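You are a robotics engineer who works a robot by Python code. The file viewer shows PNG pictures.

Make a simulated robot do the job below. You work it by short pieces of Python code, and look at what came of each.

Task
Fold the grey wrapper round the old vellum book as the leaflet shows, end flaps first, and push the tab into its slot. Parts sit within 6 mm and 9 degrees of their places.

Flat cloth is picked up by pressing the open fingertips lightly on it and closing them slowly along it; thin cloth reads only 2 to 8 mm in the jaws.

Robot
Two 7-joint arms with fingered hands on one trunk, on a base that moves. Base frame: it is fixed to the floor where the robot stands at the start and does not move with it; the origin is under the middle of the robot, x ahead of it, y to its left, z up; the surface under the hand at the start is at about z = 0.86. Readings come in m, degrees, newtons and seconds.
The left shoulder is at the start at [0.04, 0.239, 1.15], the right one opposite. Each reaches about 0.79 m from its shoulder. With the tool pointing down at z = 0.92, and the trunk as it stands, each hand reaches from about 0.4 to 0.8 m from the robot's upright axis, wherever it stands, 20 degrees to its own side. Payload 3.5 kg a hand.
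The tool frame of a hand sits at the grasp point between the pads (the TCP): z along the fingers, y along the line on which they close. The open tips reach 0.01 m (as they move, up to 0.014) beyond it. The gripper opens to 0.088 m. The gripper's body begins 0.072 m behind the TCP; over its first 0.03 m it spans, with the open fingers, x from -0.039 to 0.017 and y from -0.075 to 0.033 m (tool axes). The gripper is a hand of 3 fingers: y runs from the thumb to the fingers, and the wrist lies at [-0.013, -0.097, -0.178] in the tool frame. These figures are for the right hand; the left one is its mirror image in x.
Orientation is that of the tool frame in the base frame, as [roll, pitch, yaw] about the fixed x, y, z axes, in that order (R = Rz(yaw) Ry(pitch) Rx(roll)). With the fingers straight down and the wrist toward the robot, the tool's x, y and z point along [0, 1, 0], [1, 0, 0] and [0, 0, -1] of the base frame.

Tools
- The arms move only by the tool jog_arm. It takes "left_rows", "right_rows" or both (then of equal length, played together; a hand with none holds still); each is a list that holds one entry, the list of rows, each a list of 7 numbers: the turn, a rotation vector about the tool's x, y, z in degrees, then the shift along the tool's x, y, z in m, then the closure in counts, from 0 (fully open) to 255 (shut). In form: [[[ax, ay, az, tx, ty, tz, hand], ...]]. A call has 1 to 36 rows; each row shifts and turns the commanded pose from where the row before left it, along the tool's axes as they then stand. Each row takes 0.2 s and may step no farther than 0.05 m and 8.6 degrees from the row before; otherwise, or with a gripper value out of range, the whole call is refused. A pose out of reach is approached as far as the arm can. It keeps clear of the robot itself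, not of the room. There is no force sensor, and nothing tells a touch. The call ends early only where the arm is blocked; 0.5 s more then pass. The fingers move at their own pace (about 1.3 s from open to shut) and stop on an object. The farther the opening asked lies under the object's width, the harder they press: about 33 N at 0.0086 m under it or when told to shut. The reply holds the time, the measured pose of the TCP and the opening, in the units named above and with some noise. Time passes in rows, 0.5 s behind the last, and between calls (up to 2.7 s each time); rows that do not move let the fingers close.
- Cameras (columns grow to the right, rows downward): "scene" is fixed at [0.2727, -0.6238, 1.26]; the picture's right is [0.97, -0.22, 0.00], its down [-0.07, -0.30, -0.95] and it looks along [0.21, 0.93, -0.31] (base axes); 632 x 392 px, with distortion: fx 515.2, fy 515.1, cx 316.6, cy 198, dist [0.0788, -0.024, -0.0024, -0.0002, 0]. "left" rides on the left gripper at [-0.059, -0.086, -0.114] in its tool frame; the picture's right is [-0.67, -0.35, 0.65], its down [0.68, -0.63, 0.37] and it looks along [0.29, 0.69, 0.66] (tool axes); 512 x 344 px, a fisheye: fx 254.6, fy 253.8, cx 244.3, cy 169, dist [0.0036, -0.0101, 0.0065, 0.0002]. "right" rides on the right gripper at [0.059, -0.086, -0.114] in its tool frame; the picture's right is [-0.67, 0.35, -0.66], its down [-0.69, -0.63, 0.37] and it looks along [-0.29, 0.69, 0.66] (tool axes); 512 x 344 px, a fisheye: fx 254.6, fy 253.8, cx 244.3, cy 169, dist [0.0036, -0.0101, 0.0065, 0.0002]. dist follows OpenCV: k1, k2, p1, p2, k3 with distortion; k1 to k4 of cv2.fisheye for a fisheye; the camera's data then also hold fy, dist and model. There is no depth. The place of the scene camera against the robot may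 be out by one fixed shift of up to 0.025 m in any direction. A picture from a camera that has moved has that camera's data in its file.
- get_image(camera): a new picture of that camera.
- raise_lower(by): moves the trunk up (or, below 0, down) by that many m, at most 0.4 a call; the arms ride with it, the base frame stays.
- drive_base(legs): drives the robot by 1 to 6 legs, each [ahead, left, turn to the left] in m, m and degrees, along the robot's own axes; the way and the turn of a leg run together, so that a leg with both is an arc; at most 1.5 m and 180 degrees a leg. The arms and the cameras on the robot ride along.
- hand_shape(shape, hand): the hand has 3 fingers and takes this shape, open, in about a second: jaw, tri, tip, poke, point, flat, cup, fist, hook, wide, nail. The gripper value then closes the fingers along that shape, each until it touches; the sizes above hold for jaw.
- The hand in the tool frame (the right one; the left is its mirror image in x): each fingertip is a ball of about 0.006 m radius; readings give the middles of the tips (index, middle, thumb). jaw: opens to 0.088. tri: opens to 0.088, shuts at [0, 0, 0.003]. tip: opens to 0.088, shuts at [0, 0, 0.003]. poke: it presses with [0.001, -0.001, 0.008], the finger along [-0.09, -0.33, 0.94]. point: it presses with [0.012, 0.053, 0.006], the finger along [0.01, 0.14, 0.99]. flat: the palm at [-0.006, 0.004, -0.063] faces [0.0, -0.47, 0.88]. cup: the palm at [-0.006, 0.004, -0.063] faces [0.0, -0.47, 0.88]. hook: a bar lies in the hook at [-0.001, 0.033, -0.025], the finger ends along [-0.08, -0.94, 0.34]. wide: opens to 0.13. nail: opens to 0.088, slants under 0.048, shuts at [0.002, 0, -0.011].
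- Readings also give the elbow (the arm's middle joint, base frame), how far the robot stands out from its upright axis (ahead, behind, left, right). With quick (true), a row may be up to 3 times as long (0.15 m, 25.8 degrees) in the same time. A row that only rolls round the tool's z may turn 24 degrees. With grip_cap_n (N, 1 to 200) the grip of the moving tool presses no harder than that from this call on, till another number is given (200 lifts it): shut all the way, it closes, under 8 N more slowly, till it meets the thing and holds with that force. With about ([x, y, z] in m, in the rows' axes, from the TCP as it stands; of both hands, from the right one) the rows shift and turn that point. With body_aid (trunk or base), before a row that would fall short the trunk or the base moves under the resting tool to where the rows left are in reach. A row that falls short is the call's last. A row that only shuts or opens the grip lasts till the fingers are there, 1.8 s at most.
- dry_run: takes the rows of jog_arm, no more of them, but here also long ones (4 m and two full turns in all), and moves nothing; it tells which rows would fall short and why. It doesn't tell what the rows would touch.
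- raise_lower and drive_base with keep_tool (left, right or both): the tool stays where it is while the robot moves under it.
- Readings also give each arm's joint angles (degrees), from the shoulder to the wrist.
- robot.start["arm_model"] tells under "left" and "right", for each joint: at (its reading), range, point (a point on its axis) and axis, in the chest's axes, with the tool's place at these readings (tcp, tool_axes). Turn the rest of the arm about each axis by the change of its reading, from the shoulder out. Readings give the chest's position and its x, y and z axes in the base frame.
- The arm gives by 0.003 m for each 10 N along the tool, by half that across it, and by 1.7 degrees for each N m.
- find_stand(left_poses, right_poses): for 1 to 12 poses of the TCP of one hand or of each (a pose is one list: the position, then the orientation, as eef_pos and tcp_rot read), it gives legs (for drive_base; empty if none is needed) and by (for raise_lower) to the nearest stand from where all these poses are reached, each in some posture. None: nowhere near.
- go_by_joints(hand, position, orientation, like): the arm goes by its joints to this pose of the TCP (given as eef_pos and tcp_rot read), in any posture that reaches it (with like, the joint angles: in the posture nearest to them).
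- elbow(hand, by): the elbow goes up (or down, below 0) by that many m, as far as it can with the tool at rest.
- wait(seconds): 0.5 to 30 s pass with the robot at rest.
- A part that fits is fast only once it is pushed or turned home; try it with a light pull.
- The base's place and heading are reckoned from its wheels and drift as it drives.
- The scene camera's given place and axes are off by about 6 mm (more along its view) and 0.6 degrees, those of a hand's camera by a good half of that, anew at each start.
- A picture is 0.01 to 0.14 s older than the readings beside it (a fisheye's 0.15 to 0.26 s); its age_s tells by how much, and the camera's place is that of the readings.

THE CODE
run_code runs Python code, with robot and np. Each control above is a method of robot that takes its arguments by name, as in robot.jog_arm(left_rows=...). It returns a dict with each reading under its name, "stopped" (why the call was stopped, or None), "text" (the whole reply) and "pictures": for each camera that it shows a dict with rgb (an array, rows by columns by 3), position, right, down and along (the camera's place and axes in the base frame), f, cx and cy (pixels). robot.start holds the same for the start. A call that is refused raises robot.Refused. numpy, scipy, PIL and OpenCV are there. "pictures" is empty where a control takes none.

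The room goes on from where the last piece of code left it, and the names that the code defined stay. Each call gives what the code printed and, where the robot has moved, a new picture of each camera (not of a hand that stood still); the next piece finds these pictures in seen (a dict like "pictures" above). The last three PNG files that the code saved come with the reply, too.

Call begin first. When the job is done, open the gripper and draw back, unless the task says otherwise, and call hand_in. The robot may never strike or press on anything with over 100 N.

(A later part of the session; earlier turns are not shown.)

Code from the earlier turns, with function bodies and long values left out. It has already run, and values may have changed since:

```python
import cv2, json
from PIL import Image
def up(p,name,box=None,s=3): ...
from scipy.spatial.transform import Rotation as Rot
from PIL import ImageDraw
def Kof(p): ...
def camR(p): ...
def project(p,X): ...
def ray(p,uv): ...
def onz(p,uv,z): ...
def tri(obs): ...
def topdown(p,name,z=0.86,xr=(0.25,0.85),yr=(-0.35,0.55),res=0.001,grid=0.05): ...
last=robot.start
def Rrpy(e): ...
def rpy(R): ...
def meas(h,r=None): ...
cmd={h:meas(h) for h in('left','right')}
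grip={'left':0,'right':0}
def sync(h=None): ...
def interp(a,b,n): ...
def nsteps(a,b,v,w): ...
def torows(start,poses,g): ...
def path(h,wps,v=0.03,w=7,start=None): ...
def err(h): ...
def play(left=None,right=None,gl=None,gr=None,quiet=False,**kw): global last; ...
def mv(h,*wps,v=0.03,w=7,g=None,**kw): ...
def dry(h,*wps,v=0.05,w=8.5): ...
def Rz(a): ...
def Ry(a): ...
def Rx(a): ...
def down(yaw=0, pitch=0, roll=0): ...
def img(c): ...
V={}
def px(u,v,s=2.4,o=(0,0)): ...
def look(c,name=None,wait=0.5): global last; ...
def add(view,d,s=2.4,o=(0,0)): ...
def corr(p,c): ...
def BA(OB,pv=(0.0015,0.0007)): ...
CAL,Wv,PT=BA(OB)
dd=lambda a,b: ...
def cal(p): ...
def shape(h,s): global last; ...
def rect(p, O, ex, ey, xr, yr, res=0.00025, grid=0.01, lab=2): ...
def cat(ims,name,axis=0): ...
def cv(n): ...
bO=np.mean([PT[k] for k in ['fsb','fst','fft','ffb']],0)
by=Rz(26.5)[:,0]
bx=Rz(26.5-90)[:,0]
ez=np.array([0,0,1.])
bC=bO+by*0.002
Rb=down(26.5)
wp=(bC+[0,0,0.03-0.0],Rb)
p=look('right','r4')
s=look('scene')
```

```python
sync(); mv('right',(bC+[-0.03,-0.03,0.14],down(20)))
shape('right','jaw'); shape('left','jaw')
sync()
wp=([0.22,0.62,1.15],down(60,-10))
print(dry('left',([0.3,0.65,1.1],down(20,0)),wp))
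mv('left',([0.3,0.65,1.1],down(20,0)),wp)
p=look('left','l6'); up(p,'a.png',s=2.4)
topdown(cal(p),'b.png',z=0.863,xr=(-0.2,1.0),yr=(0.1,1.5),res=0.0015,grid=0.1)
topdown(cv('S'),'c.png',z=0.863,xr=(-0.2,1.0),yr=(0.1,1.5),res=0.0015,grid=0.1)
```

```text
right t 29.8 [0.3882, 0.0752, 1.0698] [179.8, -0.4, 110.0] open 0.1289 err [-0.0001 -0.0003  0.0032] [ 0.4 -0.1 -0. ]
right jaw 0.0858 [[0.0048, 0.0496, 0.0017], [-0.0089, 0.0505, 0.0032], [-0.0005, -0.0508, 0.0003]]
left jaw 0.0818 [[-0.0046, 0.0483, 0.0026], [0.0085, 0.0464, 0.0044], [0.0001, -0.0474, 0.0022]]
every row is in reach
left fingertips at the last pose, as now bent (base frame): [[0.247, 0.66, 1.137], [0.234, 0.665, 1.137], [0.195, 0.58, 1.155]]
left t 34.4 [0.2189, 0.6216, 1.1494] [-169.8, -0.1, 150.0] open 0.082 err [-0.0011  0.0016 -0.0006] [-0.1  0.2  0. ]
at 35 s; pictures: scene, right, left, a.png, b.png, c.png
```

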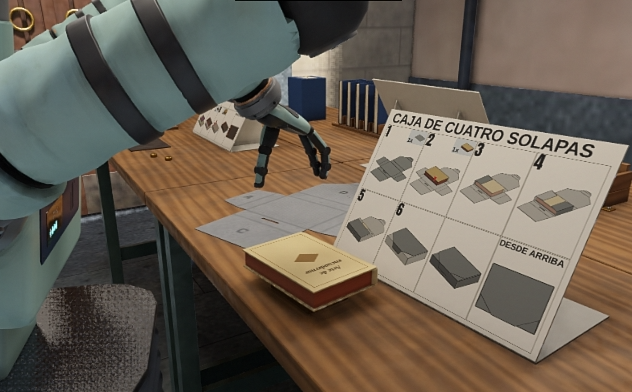

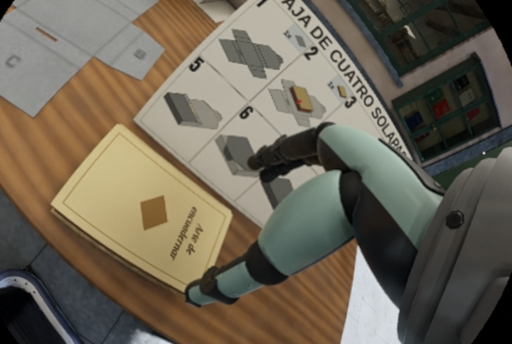

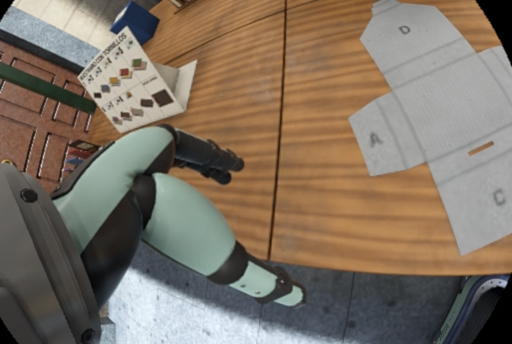

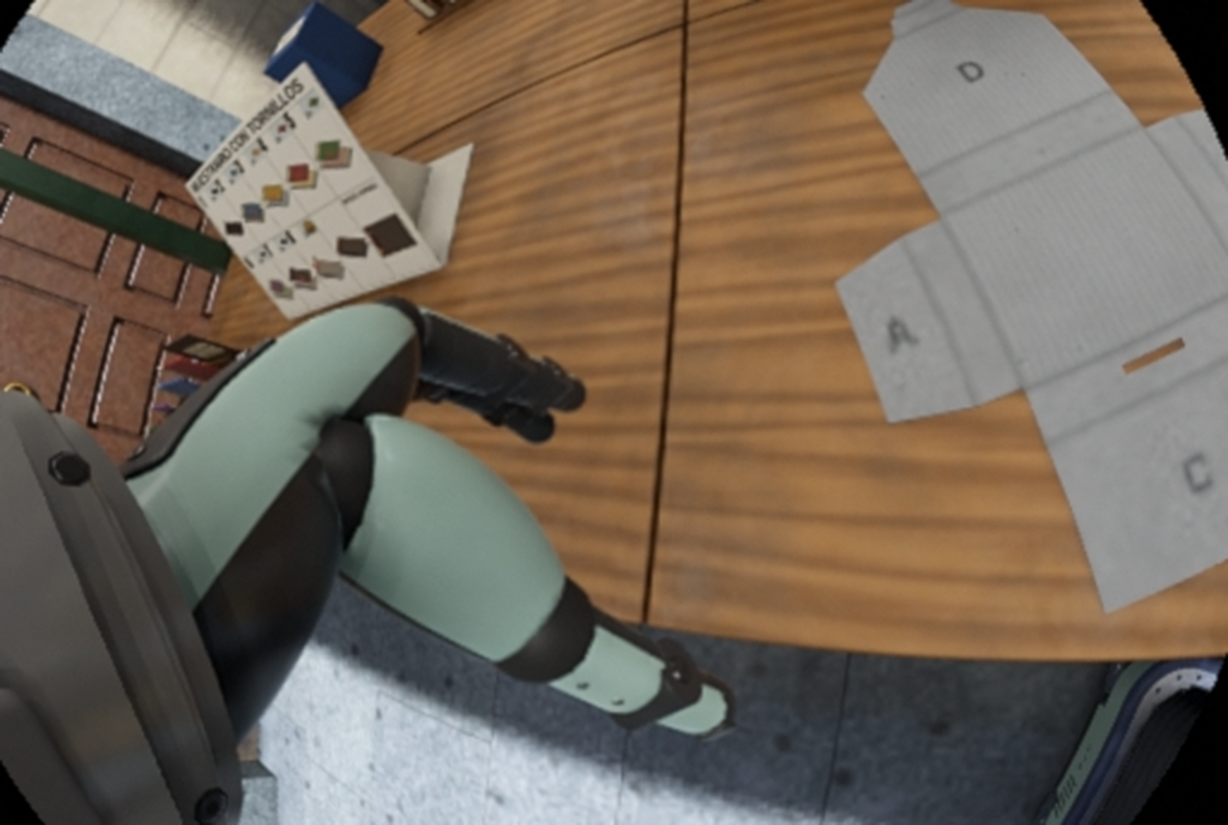

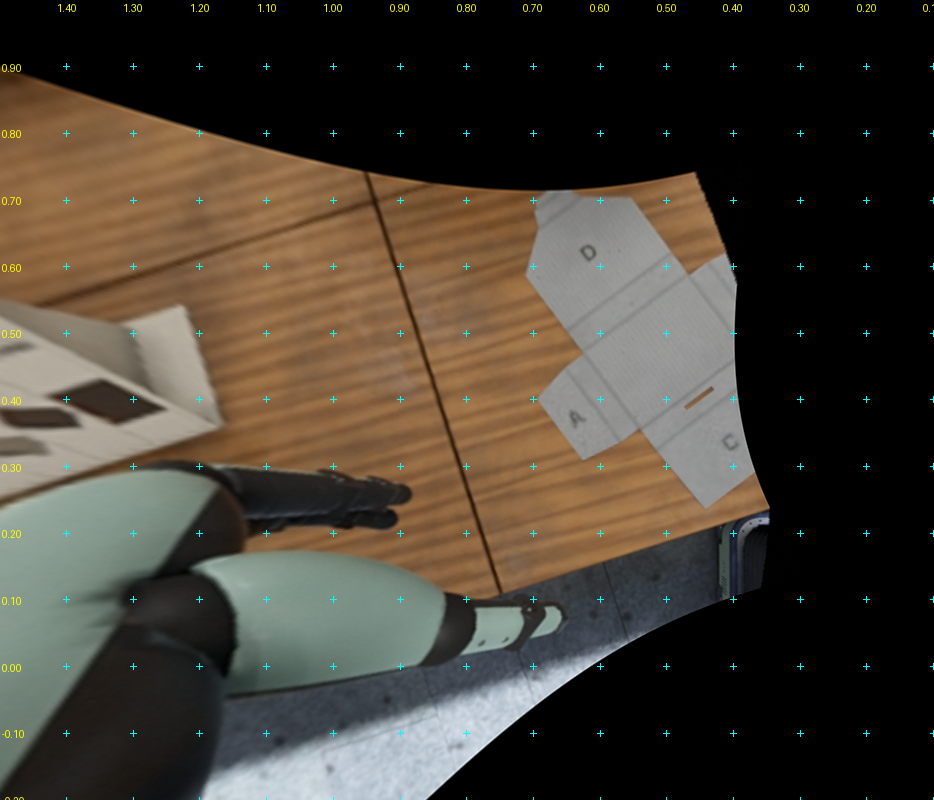

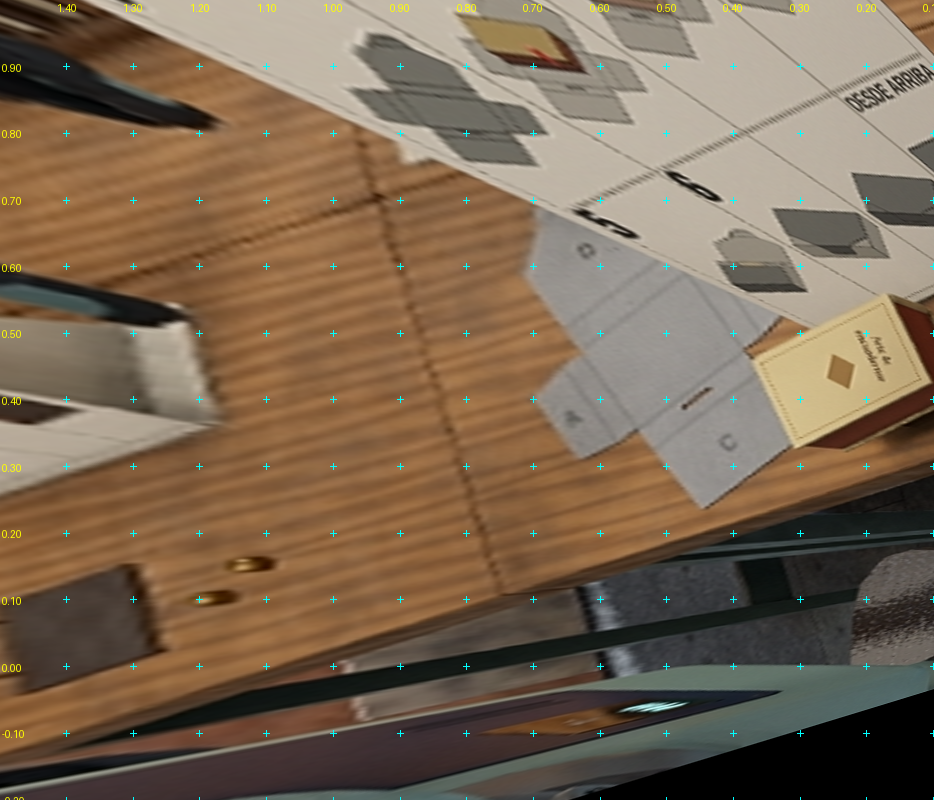

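```python
TY=17.4
tn=Rz(TY)[:,0]; tt=Rz(TY)[:,1]
def T(n,t,z): return tn*n+tt*t+ez*z
def goto(h,p,R,v=0.03,w=7,g=None,via=(),it=1,**kw):
    sync(h); ok=mv(h,*via,(p,R),v=v,w=w,g=g,quiet=True,**kw)
    for i in range(it):
        if not ok: break
        e=err(h)
        if np.abs(e[0]).max()>0.0007 or np.abs(e[1]).max()>0.5:
            sync(h); ok=mv(h,(p,R),quiet=True,**kw)
    print(h,'t',last['t'],last[h+'_eef_pos'],last[h+'_tcp_rot'],'open',last[h+'_opening'],'err',*err(h))
    return ok
def tips(h):
    p,R=meas(h); return p+np.array(last[h+'_fingertips'])@R.T
wC=np.mean([PT[k] for k in ['BD','BC','AC','AD']],0)
vv=(PT['BD']-PT['BC']+PT['AD']-PT['AC']); uu=(PT['BD']-PT['AD']+PT['BC']-PT['AC'])
print(wC,np.degrees(np.arctan2(vv[1],vv[0])),np.degrees(np.arctan2(uu[1],uu[0]))+90)
wyaw=36.4
goto('left',[wC[0],wC[1],0.90],down(wyaw),via=[([0.40,0.55,1.03],down(wyaw))])
goto('left',[wC[0],wC[1],0.880],down(wyaw),v=0.01)
for i in range(7):
    mv('left',(cmd['left'][0]-[0,0,0.0015],None),quiet=True)
    print(cmd['left'][0][2].round(4),last['left_eef_pos'],last['left_tcp_rot'],tips('left')[:,2].round(4),last['left_fingertips'])
```

```text
[0.4723157  0.50397178 0.86383586] 36.57099230515655 36.49018400597744
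left t 41.0 [0.4716, 0.5047, 0.8981] [179.9, 0.0, 126.1] open 0.082 err [-0.0007  0.0007 -0.0019] [ 0.1 -0.1 -0.3]
left t 42.7 [0.4719, 0.5045, 0.8805] [-179.8, 0.0, 126.7] open 0.082 err [-0.0004  0.0005  0.0005] [-0.1  0.2  0.3]
0.8785 [0.4725, 0.5056, 0.8796] [-179.7, 0.1, 126.6] [0.8759 0.8762 0.8794] [[-0.0057, 0.0492, 0.0035], [0.0086, 0.0501, 0.0031], [-0.0002, -0.0513, 0.0005]]
0.877 [0.4731, 0.5051, 0.8783] [-179.8, 0.1, 126.6] [0.8746 0.875  0.878 ] [[-0.0057, 0.0492, 0.0035], [0.0086, 0.0501, 0.0031], [-0.0002, -0.0513, 0.0005]]
0.8755 [0.4743, 0.5038, 0.8772] [-179.8, 0.1, 126.6] [0.8735 0.8739 0.8769] [[-0.0057, 0.0492, 0.0035], [0.0086, 0.0501, 0.0031], [-0.0002, -0.0513, 0.0005]]
0.874 [0.4727, 0.5051, 0.8754] [-179.8, 0.1, 126.6] [0.8717 0.8721 0.8751] [[-0.0057, 0.0492, 0.0035], [0.0086, 0.0501, 0.0031], [-0.0002, -0.0513, 0.0005]]
0.8725 [0.4732, 0.503, 0.873] [-179.7, 0.1, 126.6] [0.8693 0.8696 0.8728] [[-0.0057, 0.0492, 0.0035], [0.0086, 0.0501, 0.0031], [-0.0002, -0.0513, 0.0005]]
0.871 [0.4718, 0.5052, 0.8727] [-179.7, 0.1, 126.6] [0.869  0.8693 0.8725] [[-0.0057, 0.0492, 0.0035], [0.0086, 0.0501, 0.0031], [-0.0002, -0.0513, 0.0005]]
0.8695 [0.4718, 0.5051, 0.8722] [180.0, 0.0, 126.6] [0.8687 0.8691 0.8717] [[-0.0057, 0.0492, 0.0035], [0.0086, 0.0501, 0.0031], [-0.0002, -0.0513, 0.0005]]
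at 46 s; pictures: scene, left
```

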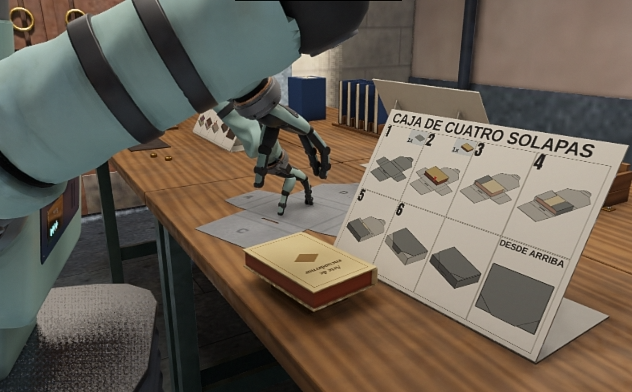

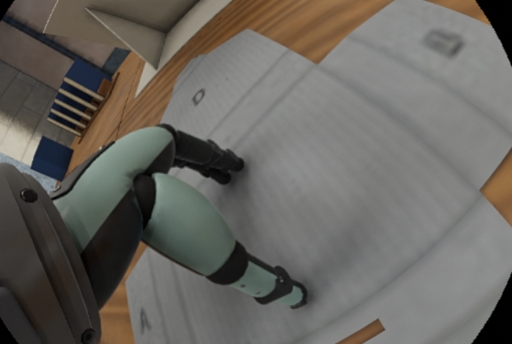

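```python
c0=cmd['left'][0].copy()
mv('left',(c0-[0,0,0.0015],down(wyaw,1.7)))
print(tips('left').round(4))
dest=T(0.535,0.42,c0[2]-0.0015); print(dest)
d=dest-cmd['left'][0]; d/=np.linalg.norm(d)
mv('left',(cmd['left'][0]+d*0.02,down(wyaw-3,1.7)),v=0.004,w=1)
print(tips('left').round(4))
```

```text
left t 49.0 [0.4735, 0.5043, 0.8702] [178.5, 0.1, 126.7] open 0.0819 err [0.0012 0.0003 0.0022] [-0.2  0.1  0.3]
[[0.5164 0.5292 0.868 ]
 [0.5086 0.5412 0.8684]
 [0.4325 0.4735 0.8684]]
[0.38492144 0.56076776 0.868     ]
left t 50.5 [0.4562, 0.5132, 0.8696] [178.2, 0.1, 123.9] open 0.0794 err [ 0.0007 -0.0017  0.0016] [-0.  -0.1  0.5]
[[0.5003 0.536  0.8677]
 [0.493  0.5483 0.8681]
 [0.4159 0.4855 0.8669]]
at 50 s; pictures: scene, left
```

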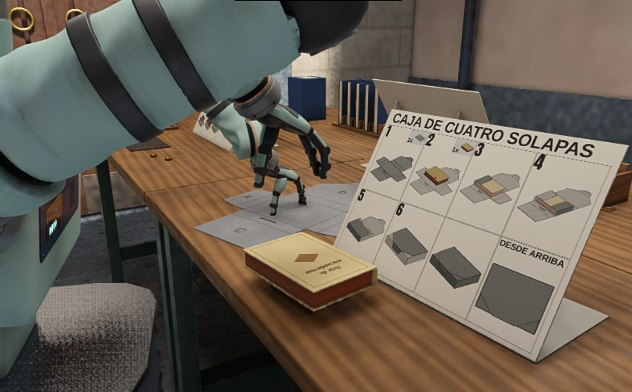

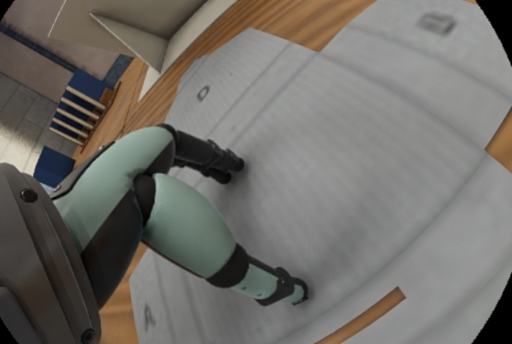

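```python
def crop(p,box,s): 
    im=np.asarray(p['rgb'])[box[1]:box[3],box[0]:box[2]].astype(np.uint8)
    return Image.fromarray(im).resize((int(im.shape[1]*s),int(im.shape[0]*s)),Image.LANCZOS)
cat([crop(V['S'],(185,170,385,260),5),crop(seen['scene'],(185,170,385,260),5)],'a.png')
print(last['text'])
```

```text
t: 50.5
left_eef_pos: [0.4562, 0.5132, 0.8696]
left_tcp_rot: [178.2, 0.1, 123.9]
left_opening: 0.0794
left_shape: jaw
left_fingertips: [[-0.0057, 0.0492, 0.0035], [0.0086, 0.0501, 0.0031], [-0.0005, -0.049, 0.0012]]
left_joint angles: [-57.4, 130.0, 22.8, 102.5, 51.8, -33.9, 118.1]
left_elbow: [0.1723, 0.485, 1.261]
right_eef_pos: [0.3871, 0.0742, 1.0691]
right_tcp_rot: [179.7, -0.3, 110.0]
right_opening: 0.0797
right_shape: jaw
right_fingertips: [[0.0048, 0.0496, 0.0017], [-0.0093, 0.0506, 0.0034], [0.0005, -0.05, 0.0007]]
right_joint angles: [120.8, 35.6, -81.3, 118.1, -132.7, 90.8, -112.5]
right_elbow: [0.3424, -0.2495, 1.3026]
left joints allow a turn about the tool's z of: [70.0, -60.0]
trunk travel left (down, up): [-0.225, 0.23]
robot x, y, heading: [-0.0012, 0.0008, -0.0]
stands out: [0.509, 0.23, 0.562, 0.314]
chest position: [0.014, 0.0006, 1.1481]
chest axes: [[0.9901, -0.0002, -0.1402], [0.0, 1.0, -0.001], [0.1402, 0.001, 0.9901]]
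at 50 s; pictures: a.png
```

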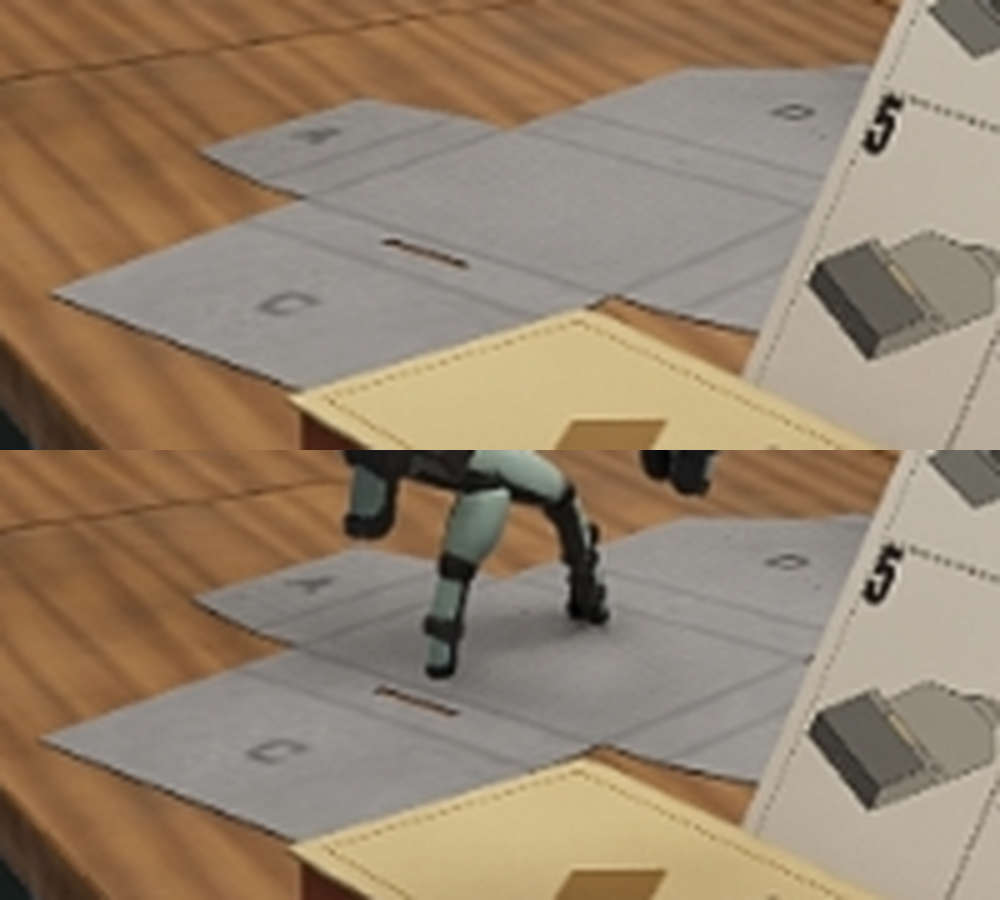

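```python
mv('left',(cmd['left'][0]-[0,0,0.0025],None))
print(tips('left').round(4))
s1=look('scene',wait=0)
mv('left',(cmd['left'][0]+d*0.02,down(wyaw-6,1.7)),v=0.004,w=1)
print(tips('left').round(4))
s2=look('scene',wait=0)
cat([crop(s1,(165,170,365,260),5),crop(s2,(165,170,365,260),5)],'a.png')
```

```text
left t 53.0 [0.4559, 0.5127, 0.8701] [178.6, 0.1, 123.9] open 0.079 err [ 0.0004 -0.0022  0.0046] [-0.2  0.2  0.5]
[[0.5    0.5354 0.8678]
 [0.4927 0.5478 0.8682]
 [0.4169 0.486  0.868 ]]
left t 54.6 [0.4404, 0.5225, 0.87] [178.8, 0.2, 121.0] open 0.0785 err [ 0.0016 -0.0033  0.0045] [-0.4  0.3  0.6]
[[0.4856 0.543  0.8676]
 [0.479  0.5557 0.8679]
 [0.4016 0.4966 0.8671]]
at 55 s; pictures: scene, left, a.png
```

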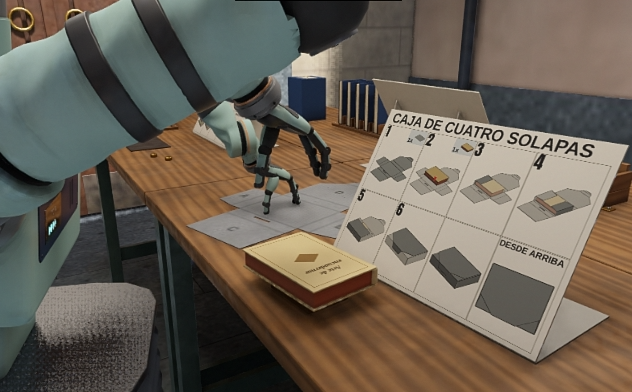

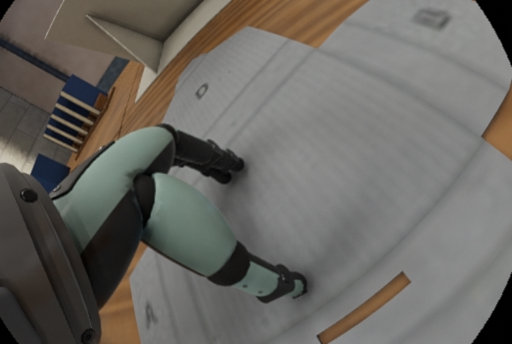

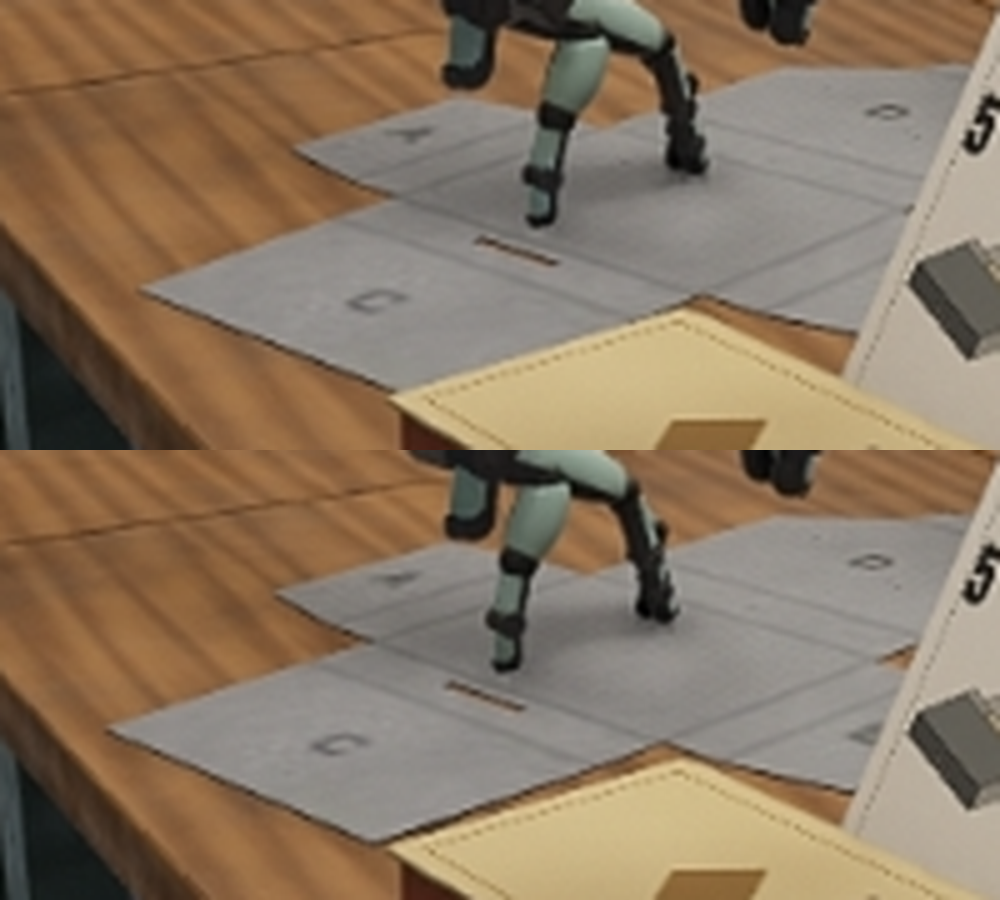

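```python
z=cmd['left'][0][2]
tgt=np.r_[dest[:2]+d[:2]*0.02,z]
print(dry('left',(tgt,down(16,1.7))))
mv('left',(tgt,down(16,1.7)),v=0.005,w=1)
mv('left',(tgt+[0,0,0.02],None),v=0.01)
goto('left',[0.36,0.58,1.06],down(10,-15))
p=look('left','l7'); topdown(cal(p),'a.png',z=0.8635,xr=(0.1,0.8),yr=(0.2,0.9))
```

```text
every row is in reach
left fingertips at the last pose, as now bent (base frame): [[0.416, 0.58, 0.865], [0.413, 0.593, 0.865], [0.324, 0.558, 0.863]]
left t 60.5 [0.3669, 0.5683, 0.8708] [178.5, 0.2, 106.7] open 0.0766 err [-0.0013 -0.0034  0.0053] [-0.2  0.1  0.7]
left t 61.4 [0.3677, 0.5698, 0.8864] [178.3, 0.3, 106.4] open 0.0827 err [-0.0005 -0.0019  0.0009] [-0.3 -0.1  0.4]
left t 63.2 [0.3604, 0.5804, 1.0597] [-165.0, -0.1, 100.2] open 0.0829 err [ 0.0004  0.0004 -0.0003] [0.1 0.  0.2]
at 64 s; pictures: scene, left, a.png
```

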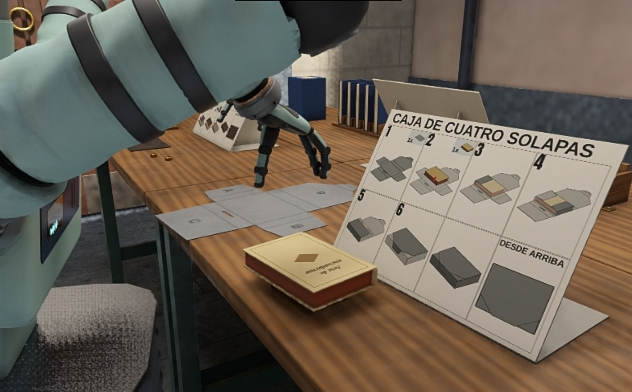

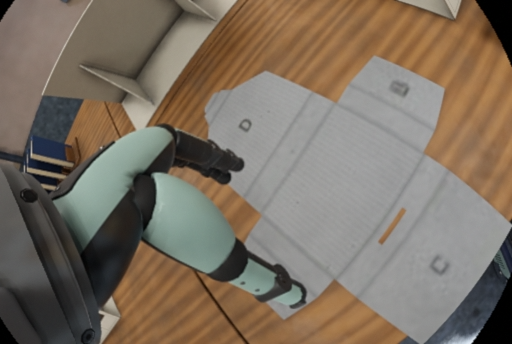

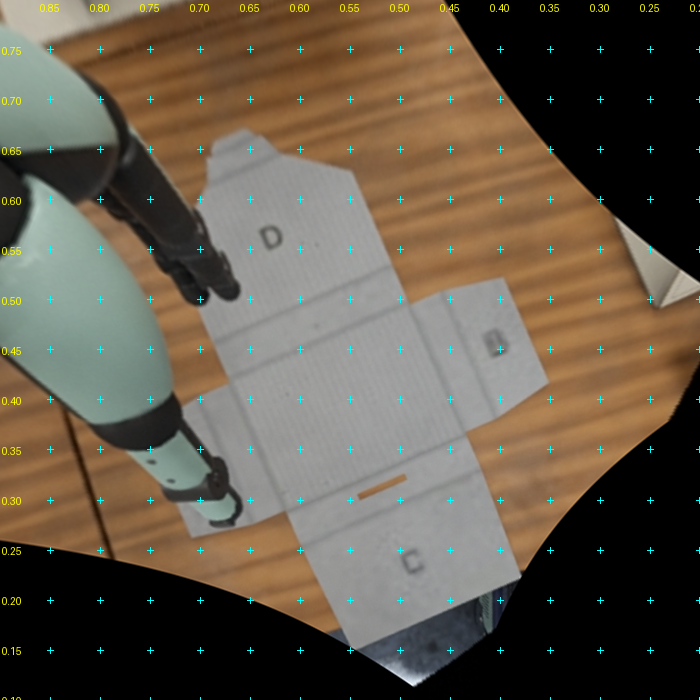

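```python
wv=Rz(36.5)[:,0]; wu=Rz(36.5-90)[:,0]
rect(cv('l3'),wC,wu,wv,(-0.11,0.11),(0.05,0.29),res=0.00025).save('a.png')
rect(cv('l2'),wC,wu,wv,(-0.11,0.21),(-0.24,0.08),res=0.0003).save('b.png')
for k in ['BD','BC','AC','AD','BoD','BoC','CoB','CoA','AoD','AoC','DsB','DsA']: print(k,((PT[k]-wC)@wu).round(4),((PT[k]-wC)@wv).round(4))
```

```text
BD 0.0986 0.0703
BC 0.0989 -0.0703
AC -0.0987 -0.0702
AD -0.0988 0.0702
BoD 0.1951 0.0586
BoC 0.1956 -0.0567
CoB 0.0928 -0.2246
CoA -0.0904 -0.2256
AoD -0.1943 0.057
AoC -0.1945 -0.0578
DsB 0.0987 0.2153
DsA -0.0971 0.2174
at 64 s; pictures: a.png, b.png
```

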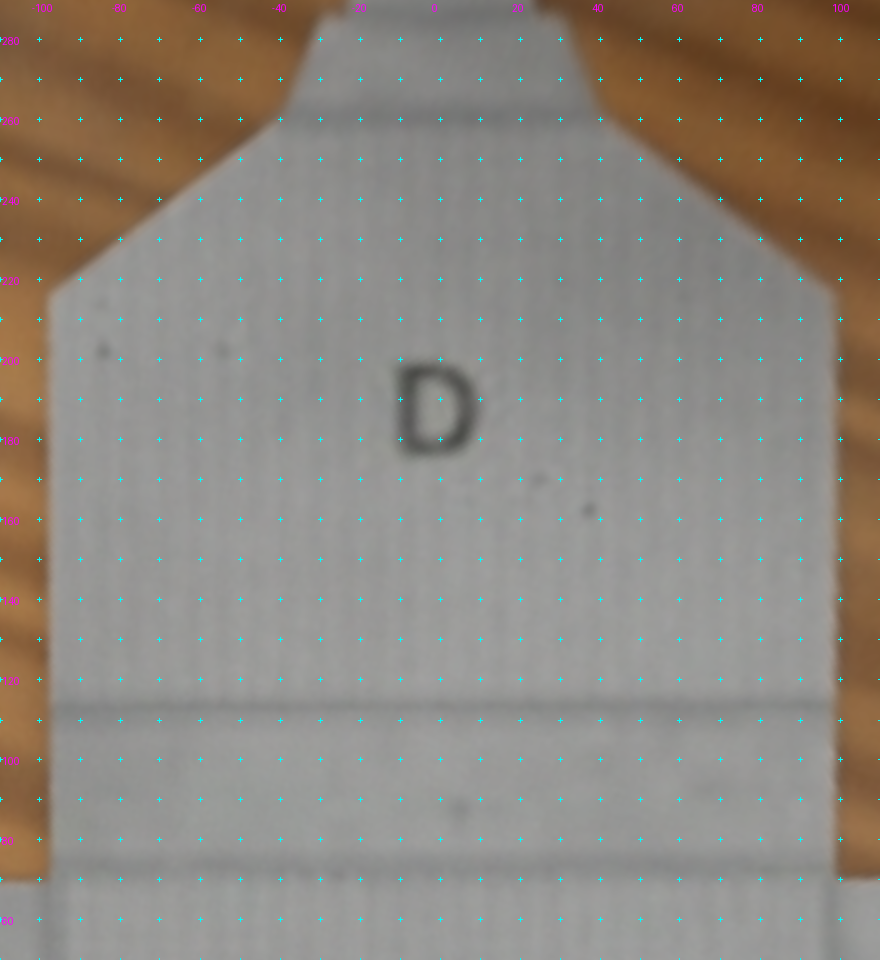

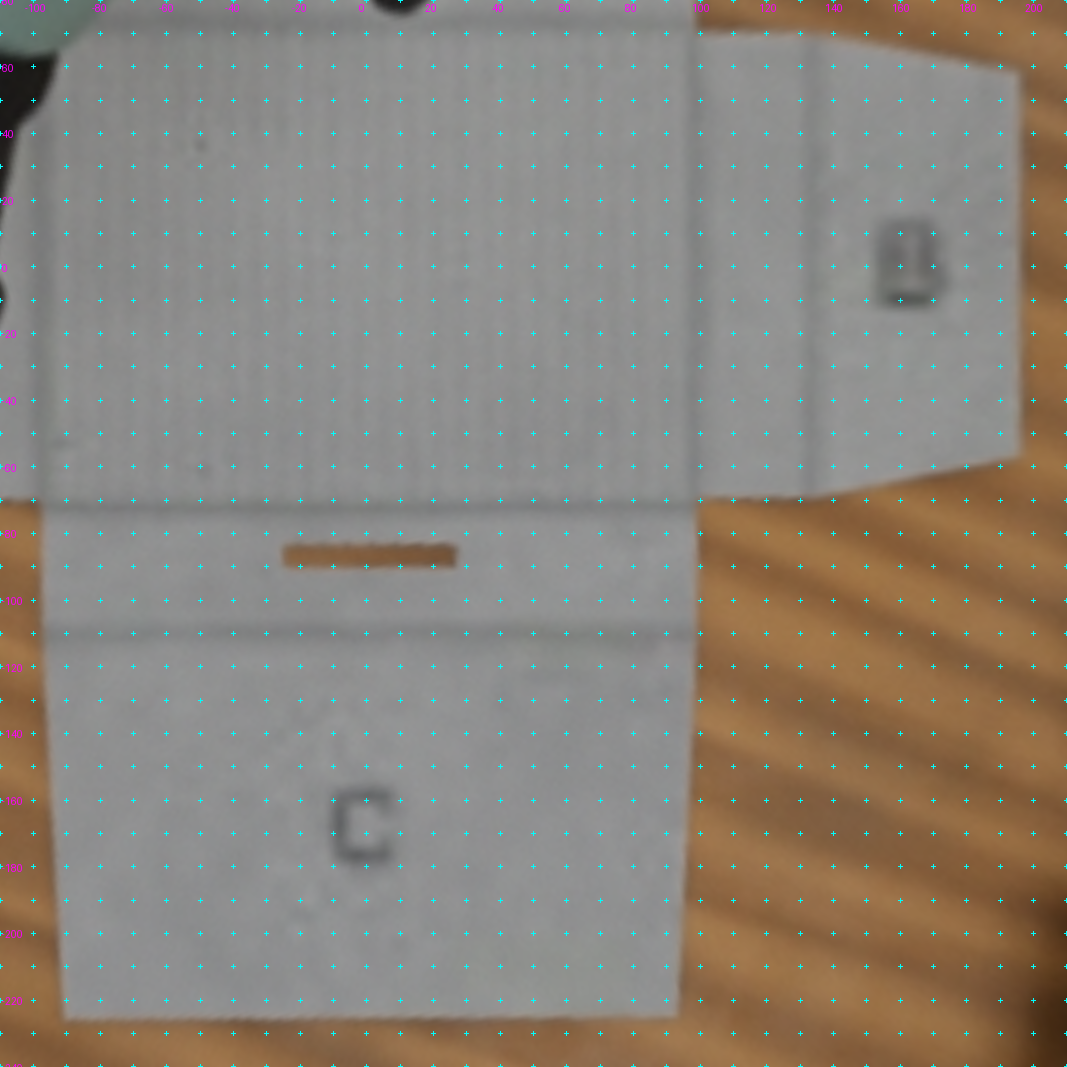

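```python
def hold(C,yaw,gap,phi=42,zt=0.0):
    u=Rz(yaw-90)[:,0]; out={}
    for h,sg in (('right',1),('left',-1)):
        R=down(yaw,0,sg*phi)
        out[h]=(np.asarray(C)+u*sg*(0.0955+0.006+gap)-R@np.array([0,0,0.002]),R)
    return out
def pl(x): return [float(a) for a in x[0]]+[float(a) for a in rpy(x[1])]
Hs=[hold([bC[0],bC[1],0.9105],26.5,0.02),hold([bC[0],bC[1],0.96],26.5,0),hold([0.392,0.552,0.88],23.5,0),hold([0.392,0.552,0.95],23.5,0.02)]
r=robot.find_stand(left_poses=[pl(H['left']) for H in Hs],right_poses=[pl(H['right']) for H in Hs]); print(r['text'])
```

```text
legs: [[0.0, 0.225, 0.0]]
by: 0.0
at 66 s; pictures: scene
```

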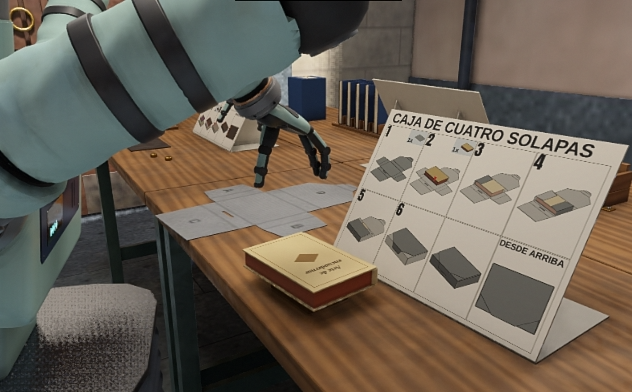

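```python
last=robot.drive_base(legs=[[-0.076,0.175,0],[0,0,22]]); print(last['text']); sync()
shape('left','tip'); shape('right','tip')
```

```text
t: 70.8
left_eef_pos: [0.0424, 0.8422, 1.0613]
left_tcp_rot: [-164.9, -0.2, 122.1]
left_opening: 0.0829
left_shape: jaw
left_fingertips: [[-0.0057, 0.0492, 0.0035], [0.0086, 0.0501, 0.0031], [-0.0005, -0.0504, 0.001]]
left_joint angles: [0.7, 147.5, -41.3, 94.1, -19.2, 46.9, 131.7]
left_elbow: [-0.132, 0.5948, 1.3841]
right_eef_pos: [0.2573, 0.3829, 1.0684]
right_tcp_rot: [179.8, -0.3, 132.0]
right_opening: 0.0797
right_shape: jaw
right_fingertips: [[0.0048, 0.0496, 0.0017], [-0.0093, 0.0506, 0.0034], [0.0005, -0.05, 0.0007]]
right_joint angles: [121.0, 35.8, -81.1, 118.2, -132.5, 90.9, -112.6]
right_elbow: [0.3349, 0.0617, 1.3031]
trunk travel left (down, up): [-0.225, 0.229]
robot x, y, heading: [-0.0773, 0.1726, 21.9]
stands out: [0.454, 0.255, 0.641, 0.314]
chest position: [-0.0622, 0.1745, 1.1486]
chest axes: [[0.918, 0.3702, -0.142], [-0.3741, 0.9274, -0.001], [0.1313, 0.0541, 0.9899]]
left tip 0.0862 [[-0.0018, 0.0478, 0.002], [0.0069, -0.003, -0.0366], [-0.0005, -0.0504, 0.001]]
right tip 0.0766 [[-0.0003, 0.0493, 0.0016], [-0.0076, -0.003, -0.0363], [0.0005, -0.05, 0.0007]]
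at 73 s; pictures: scene, right, left
```

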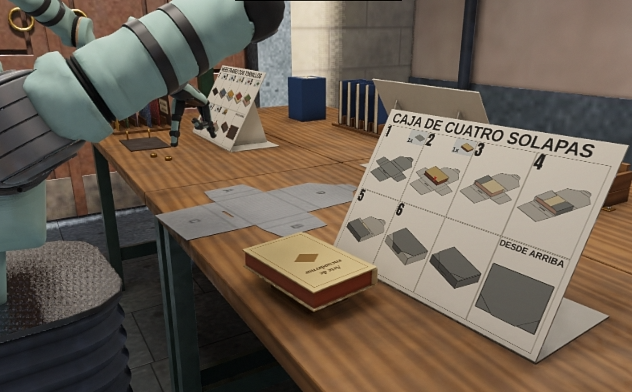

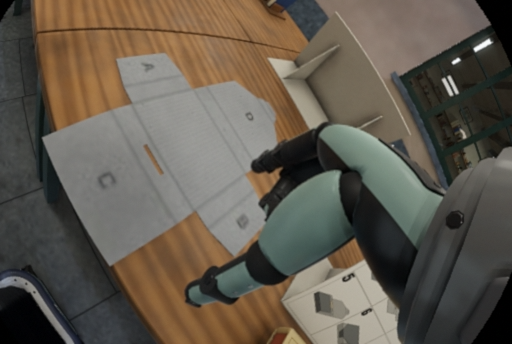

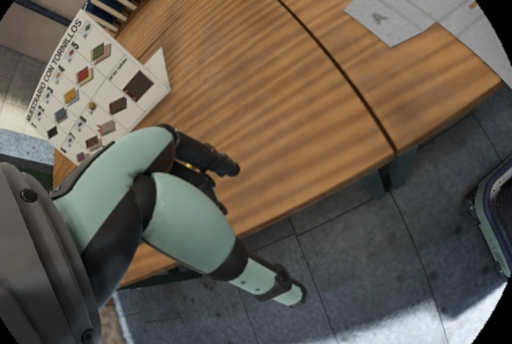

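```python
AM=robot.start['arm_model']
def rodr(a,t):
    K=np.array([[0,-a[2],a[1]],[a[2],0,-a[0]],[-a[1],a[0],0]]); return np.eye(3)+np.sin(t)*K+(1-np.cos(t))*K@K
_M={h:dict(at=np.array(AM[h]['at']),P=np.array(AM[h]['point']),A=np.array(AM[h]['axis'])/np.linalg.norm(AM[h]['axis'],axis=1)[:,None],tcp=np.array(AM[h]['tcp']),R=np.array(AM[h]['tool_axes']).T,rng=np.array(AM[h]['range'])) for h in AM}
def chest(): return np.array(last['chest position']),np.array(last['chest axes']).T
def fk(h,q,ch=None):
    m=_M[h]; t,R=ch or chest(); R=R.copy(); t=t.copy(); pts=[];ax=[]
    for i in range(7):
        pts.append(R@m['P'][i]+t); ax.append(R@m['A'][i])
        Ri=rodr(m['A'][i],np.radians(q[i]-m['at'][i])); t=t+R@(m['P'][i]-Ri@m['P'][i]); R=R@Ri
    return R@m['tcp']+t,R@m['R'],np.array(pts),np.array(ax)
for h in _M:
    p,R,pts,_=fk(h,last[h+'_joint angles']); print(p.round(4),last[h+'_eef_pos'],rpy(R).round(1),last[h+'_tcp_rot'],pts[3].round(3),last[h+'_elbow'])
def ik(h,p,R,q0,ch=None,n=60,k=0.1):
    m=_M[h]; q=np.array(q0,float); mid=m['rng'].mean(1); half=(m['rng'][:,1]-m['rng'][:,0])/2
    for i in range(n):
        a,B,pts,ax=fk(h,q,ch); e=np.r_[p-a,0.3*Rot.from_matrix(R@B.T).as_rotvec()]
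        J=np.vstack([np.cross(ax,a-pts).T,0.3*ax.T]); Jp=J.T@np.linalg.inv(J@J.T+1e-5*np.eye(6))
        dq=Jp@e+(np.eye(7)-Jp@J)@(-k*((q-mid)/half)**5)*(i<n-10)
        dq*=min(1,0.3/max(1e-9,np.abs(dq).max())); q=np.clip(q+np.degrees(dq),m['rng'][:,0]+1,m['rng'][:,1]-1)
    return q,np.linalg.norm(e)
def margin(h,q): r=_M[h]['rng']; return min((q-r[:,0]).min(),(r[:,1]-q).min())
def families(h,p,R,N=25,ch=None,show=True):
    rg=np.random.default_rng(0); out=[]; r=_M[h]['rng']
    for i in range(N):
        q,e=ik(h,np.array(p),R,rg.uniform(r[:,0],r[:,1]),ch,n=90)
        if e<0.002 and not any(np.abs(q-o).max()<25 for o in out): out.append(q)
    out.sort(key=lambda q:-margin(h,q))
    if show:
        for q in out: print(h,q.round(0),'margin',round(margin(h,q)),'elbow',fk(h,q,ch)[2][3].round(2))
    return out
for h in ('left','right'):
    for H in (Hs[0],Hs[2]): families(h,*H[h]); print()
p=look('right','r5'); topdown(cal(p),'a.png',z=0.8635,xr=(0.1,0.8),yr=(0.2,0.9))
```

```text
[0.0411 0.8396 1.0643] [0.0405, 0.8414, 1.0605] [-165.1   -0.3  122.1] [-165.0, -0.4, 122.1] [-0.132  0.597  1.383] [-0.132, 0.5948, 1.3841]
[0.2559 0.381  1.0719] [0.2554, 0.3836, 1.0691] [179.6  -0.4 131.9] [179.8, -0.3, 132.0] [0.339 0.065 1.303] [0.3349, 0.0617, 1.3031]
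left [ 52.  18. -58. 115.  37. -91. 132.] margin 29 elbow [0.09 0.53 0.95]
left [ 33.   1. -42. 115.  29. -94. 105.] margin 24 elbow [0.03 0.44 0.88]
left [ 129.   12. -128.  115.   30.  -59. -142.] margin 19 elbow [0.19 0.42 1.29]
left [  37.    6.  -45.  115.  155.   94. -125.] margin 9 elbow [0.05 0.46 0.89]

left [ 29.  31.  10.  87.  87. -85.  40.] margin 54 elbow [-0.03  0.6   0.92]
left [ 47.  73. -53.  88. 118. -29.  26.] margin 46 elbow [-0.06  0.71  1.09]
left [  81.   77. -104.   89.    3.   14.  136.] margin 36 elbow [-0.02  0.71  1.17]
left [  39.    9.   37.   88.   75. -111.   35.] margin 32 elbow [0.04 0.52 0.9 ]
left [  95.   73. -125.   88. -127.  -19.  -69.] margin 22 elbow [0.01 0.7  1.2 ]
left [  91.   -3.  119.   88.   13. -120.  -18.] margin 20 elbow [0.2  0.45 1.09]
left [  30.   27.   15.   87. -147.   89.  167.] margin 5 elbow [-0.02  0.59  0.91]
left [  39.   67.  -38.   88.  -91.   38. -167.] margin 5 elbow [-0.07  0.7   1.05]
left [ 69.  78. -86.  89. -35.  16. 168.] margin 4 elbow [-0.04  0.71  1.15]

right [  11.   38.   28.  103.  112. -103.   41.] margin 41 elbow [ 0.18 -0.19  0.92]
right [ 70. 102. -98. 104.  -4.  30. 123.] margin 40 elbow [ 0.25 -0.27  1.21]
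right [  1.  71.   3. 102. 125. -57.  21.] margin 39 elbow [ 0.19 -0.29  1.05]
right [  10.   40.   26.  102. -129.   99.  159.] margin 13 elbow [ 0.18 -0.2   0.92]
right [ 106.   23.  139.  103.  -18. -130.  -50.] margin 8 elbow [0.37 0.07 1.19]
right [  1.  81.  -5. 102. -71.  47. 167.] margin 5 elbow [ 0.2  -0.3   1.09]
right [  91.  101. -122.  104. -160.  -30.  -51.] margin 4 elbow [ 0.25 -0.26  1.23]

right [ 76.  32. -77.  84.  47. -39. 115.] margin 55 elbow [0.37 0.02 1.07]
right [ 47.   5. -25.  83.  45. -69.  72.] margin 28 elbow [0.26 0.06 0.92]
right [  72.   31.  -71.   84. -153.   42.  -93.] margin 11 elbow [0.36 0.02 1.05]
right [ 115.   18. -137.   83.  -12.  -24. -137.] margin 10 elbow [0.34 0.13 1.23]
right [ 117.   17. -140.   83.  152.   25.   37.] margin 7 elbow [0.33 0.14 1.23]
at 75 s; pictures: scene, a.png
```

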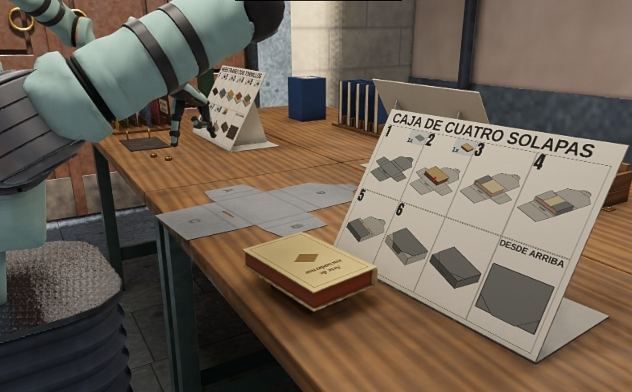

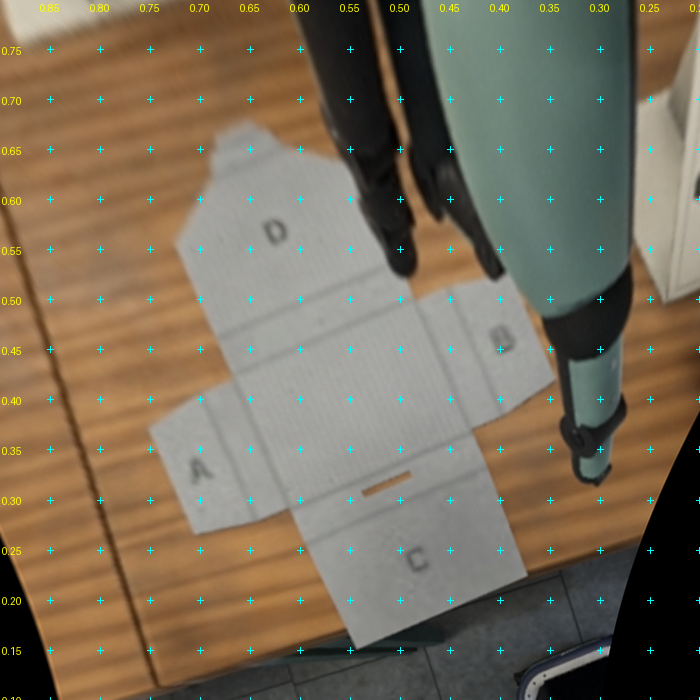

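```python
last=robot.raise_lower(by=0.10); sync(); print(last['text'])
def track(h,poses,q0,ch=None,show=True,k=0.1):
    q=np.array(q0,float); out=[]
    for p,R in poses:
        q,e=ik(h,np.array(p),R,q,ch,n=25,k=k); out.append((q,e))
    if show:
        for i in sorted(set(np.linspace(0,len(out)-1,min(len(out),6)).astype(int))):
            q,e=out[i]; print(h,i,q.round(0),'m',round(margin(h,q)),'e',round(e,4),'elb',fk(h,q,ch)[2][3].round(2))
    return out
for h in ('left','right'):
    for H in (Hs[0],Hs[2]): families(h,*H[h]); print()
```

```text
t: 79.2
left_eef_pos: [0.0432, 0.8421, 1.1597]
left_tcp_rot: [-164.9, -0.3, 122.1]
left_opening: 0.086
left_shape: tip
left_fingertips: [[-0.0018, 0.0478, 0.002], [0.0063, -0.0034, -0.0395], [-0.0005, -0.0504, 0.001]]
left_joint angles: [-15.8, 146.9, -30.7, 88.2, -17.5, 47.8, 132.6]
left_elbow: [-0.1377, 0.5962, 1.4797]
right_eef_pos: [0.2575, 0.3831, 1.1677]
right_tcp_rot: [179.8, -0.4, 132.0]
right_opening: 0.0764
right_shape: tip
right_fingertips: [[-0.0003, 0.0493, 0.0016], [-0.0085, -0.0029, -0.0392], [0.0005, -0.05, 0.0007]]
right_joint angles: [123.3, 35.1, -92.0, 113.5, -123.4, 75.0, -108.7]
right_elbow: [0.2914, 0.0479, 1.4392]
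trunk travel left (down, up): [-0.325, 0.129]
robot x, y, heading: [-0.0773, 0.1726, 21.8]
stands out: [0.443, 0.255, 0.642, 0.31]
chest position: [-0.0877, 0.166, 1.2487]
chest axes: [[0.9265, 0.373, -0.0486], [-0.3735, 0.9276, -0.0019], [0.0444, 0.0199, 0.9988]]
left [ 24.   4. -46.  98.  18. -68.  97.] margin 27 elbow [-0.02  0.44  0.97]
left [ 59.  22. -83.  99.  23. -65. 148.] margin 24 elbow [0.09 0.54 1.1 ]
left [ 105.    6. -132.   98.   21.  -58. -144.] margin 15 elbow [0.18 0.42 1.29]
left [  30.    9.  -53.   98.  163.   67. -110.] margin 1 elbow [0.   0.47 0.99]

left [ 34.  48. -35.  64. 113. -41.  10.] margin 51 elbow [-0.05  0.64  1.08]
left [  64.   59. -100.   64.   14.   23.  117.] margin 47 elbow [-0.    0.67  1.19]
left [ 30.  17.  21.  63.  77. -79.  14.] margin 40 elbow [-0.01  0.54  1.01]
left [  73.   56. -119.   64. -123.  -28.  -69.] margin 28 elbow [0.02 0.67 1.22]
left [ 41.   3.  53.  64.  57. -96.   5.] margin 26 elbow [0.05 0.49 1.02]
left [  65.   -3.  102.   64.   23. -102.  -18.] margin 20 elbow [0.13 0.47 1.1 ]
left [  28.   27.    3.   63. -130.   68.  159.] margin 13 elbow [-0.04  0.58  1.02]
left [ 32.  45. -28.  64. -96.  46. 169.] margin 3 elbow [-0.05  0.64  1.07]

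right [  59.   83. -102.   87.   15.   32.  100.] margin 45 elbow [ 0.27 -0.25  1.25]
right [  7.  58. -10.  85. 121. -57.   7.] margin 43 elbow [ 0.18 -0.26  1.09]
right [  16.   18.   37.   86.   96. -112.   23.] margin 41 elbow [ 0.17 -0.1   0.98]
right [  70.   81. -118.   86. -133.  -36.  -74.] margin 29 elbow [ 0.29 -0.23  1.27]
right [   6.   44.    6.   85. -112.   74.  153.] margin 19 elbow [ 0.16 -0.22  1.04]
right [  77.   10.  131.   86.   12. -135.  -33.] margin 16 elbow [0.32 0.06 1.16]

right [ 69.  19. -88.  58.  40. -17. 111.] margin 42 elbow [0.31 0.06 1.14]
right [ 41.  -3. -20.  57.  42. -46.  47.] margin 20 elbow [0.21 0.08 1.03]
right [  60.   17.  -70.   58. -144.   25. -105.] margin 20 elbow [0.3  0.05 1.1 ]
right [  88.   12. -128.   57.  146.   15.   29.] margin 18 elbow [0.31 0.12 1.21]
right [  89.   10. -132.   57.  -29.  -17. -135.] margin 15 elbow [0.31 0.12 1.21]
at 79 s; pictures: scene, right, left
```

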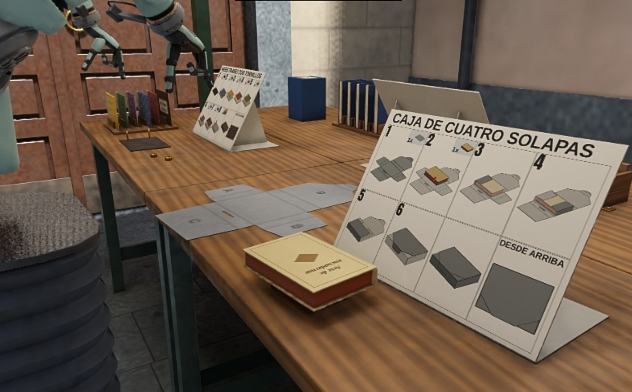

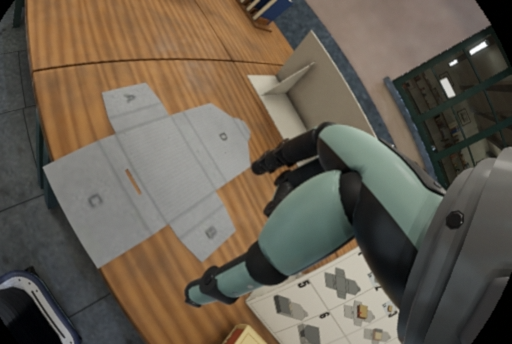

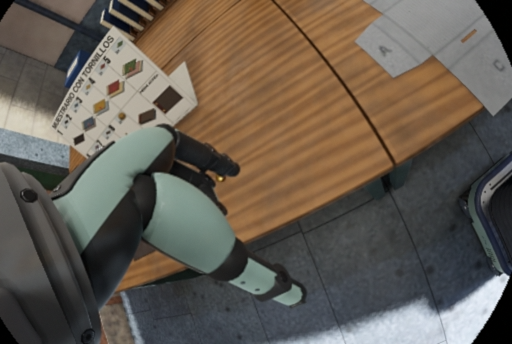

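```python
def gj(h,p,R,like=None):
    global last
    kw={} if like is None else dict(like=[float(x) for x in like])
    last=robot.go_by_joints(hand=h,position=[float(x) for x in p],orientation=[float(x) for x in rpy(R)],**kw); sync(h)
    print(h,last['stopped'],last[h+'_eef_pos'],last[h+'_tcp_rot'],last[h+'_joint angles'],last[h+'_elbow'])
def jt(h): print(h,last[h+'_joint angles'],'elbow',last[h+'_elbow'])
Hp=hold([bC[0]-0.05,bC[1]-0.01,1.10],26.5,0.05)
q,e=ik('right',*Hp['right'],[59,83,-102,87,15,32,100]); print(q.round(),e)
gj('right',*Hp['right'],like=q)
q,e=ik('left',Hp['left'][0]+tt*0.08,Hp['left'][1],[59,22,-83,99,23,-65,148]); print(q.round(),e)
gj('left',Hp['left'][0]+tt*0.08,Hp['left'][1],like=q)
```

```text
[ 68. 112. -89. 108. -24.  40. 141.] 2.3171421262378175e-16
right None [0.4361, -0.0422, 1.1022] [-180.0, -42.0, 116.3] [71.2, 112.7, -92.5, 108.5, -24.2, 39.8, 141.6] [0.1654, -0.3037, 1.3484]
[ 49.  40. -46. 138.  61. -98. 136.] 5.292361598968519e-16
left None [0.2763, 0.3094, 1.1017] [179.9, 41.7, 116.6] [55.9, 45.3, -53.2, 139.4, 59.5, -93.7, 142.0] [0.032, 0.6396, 1.1483]
at 89 s; pictures: scene, right, left
```

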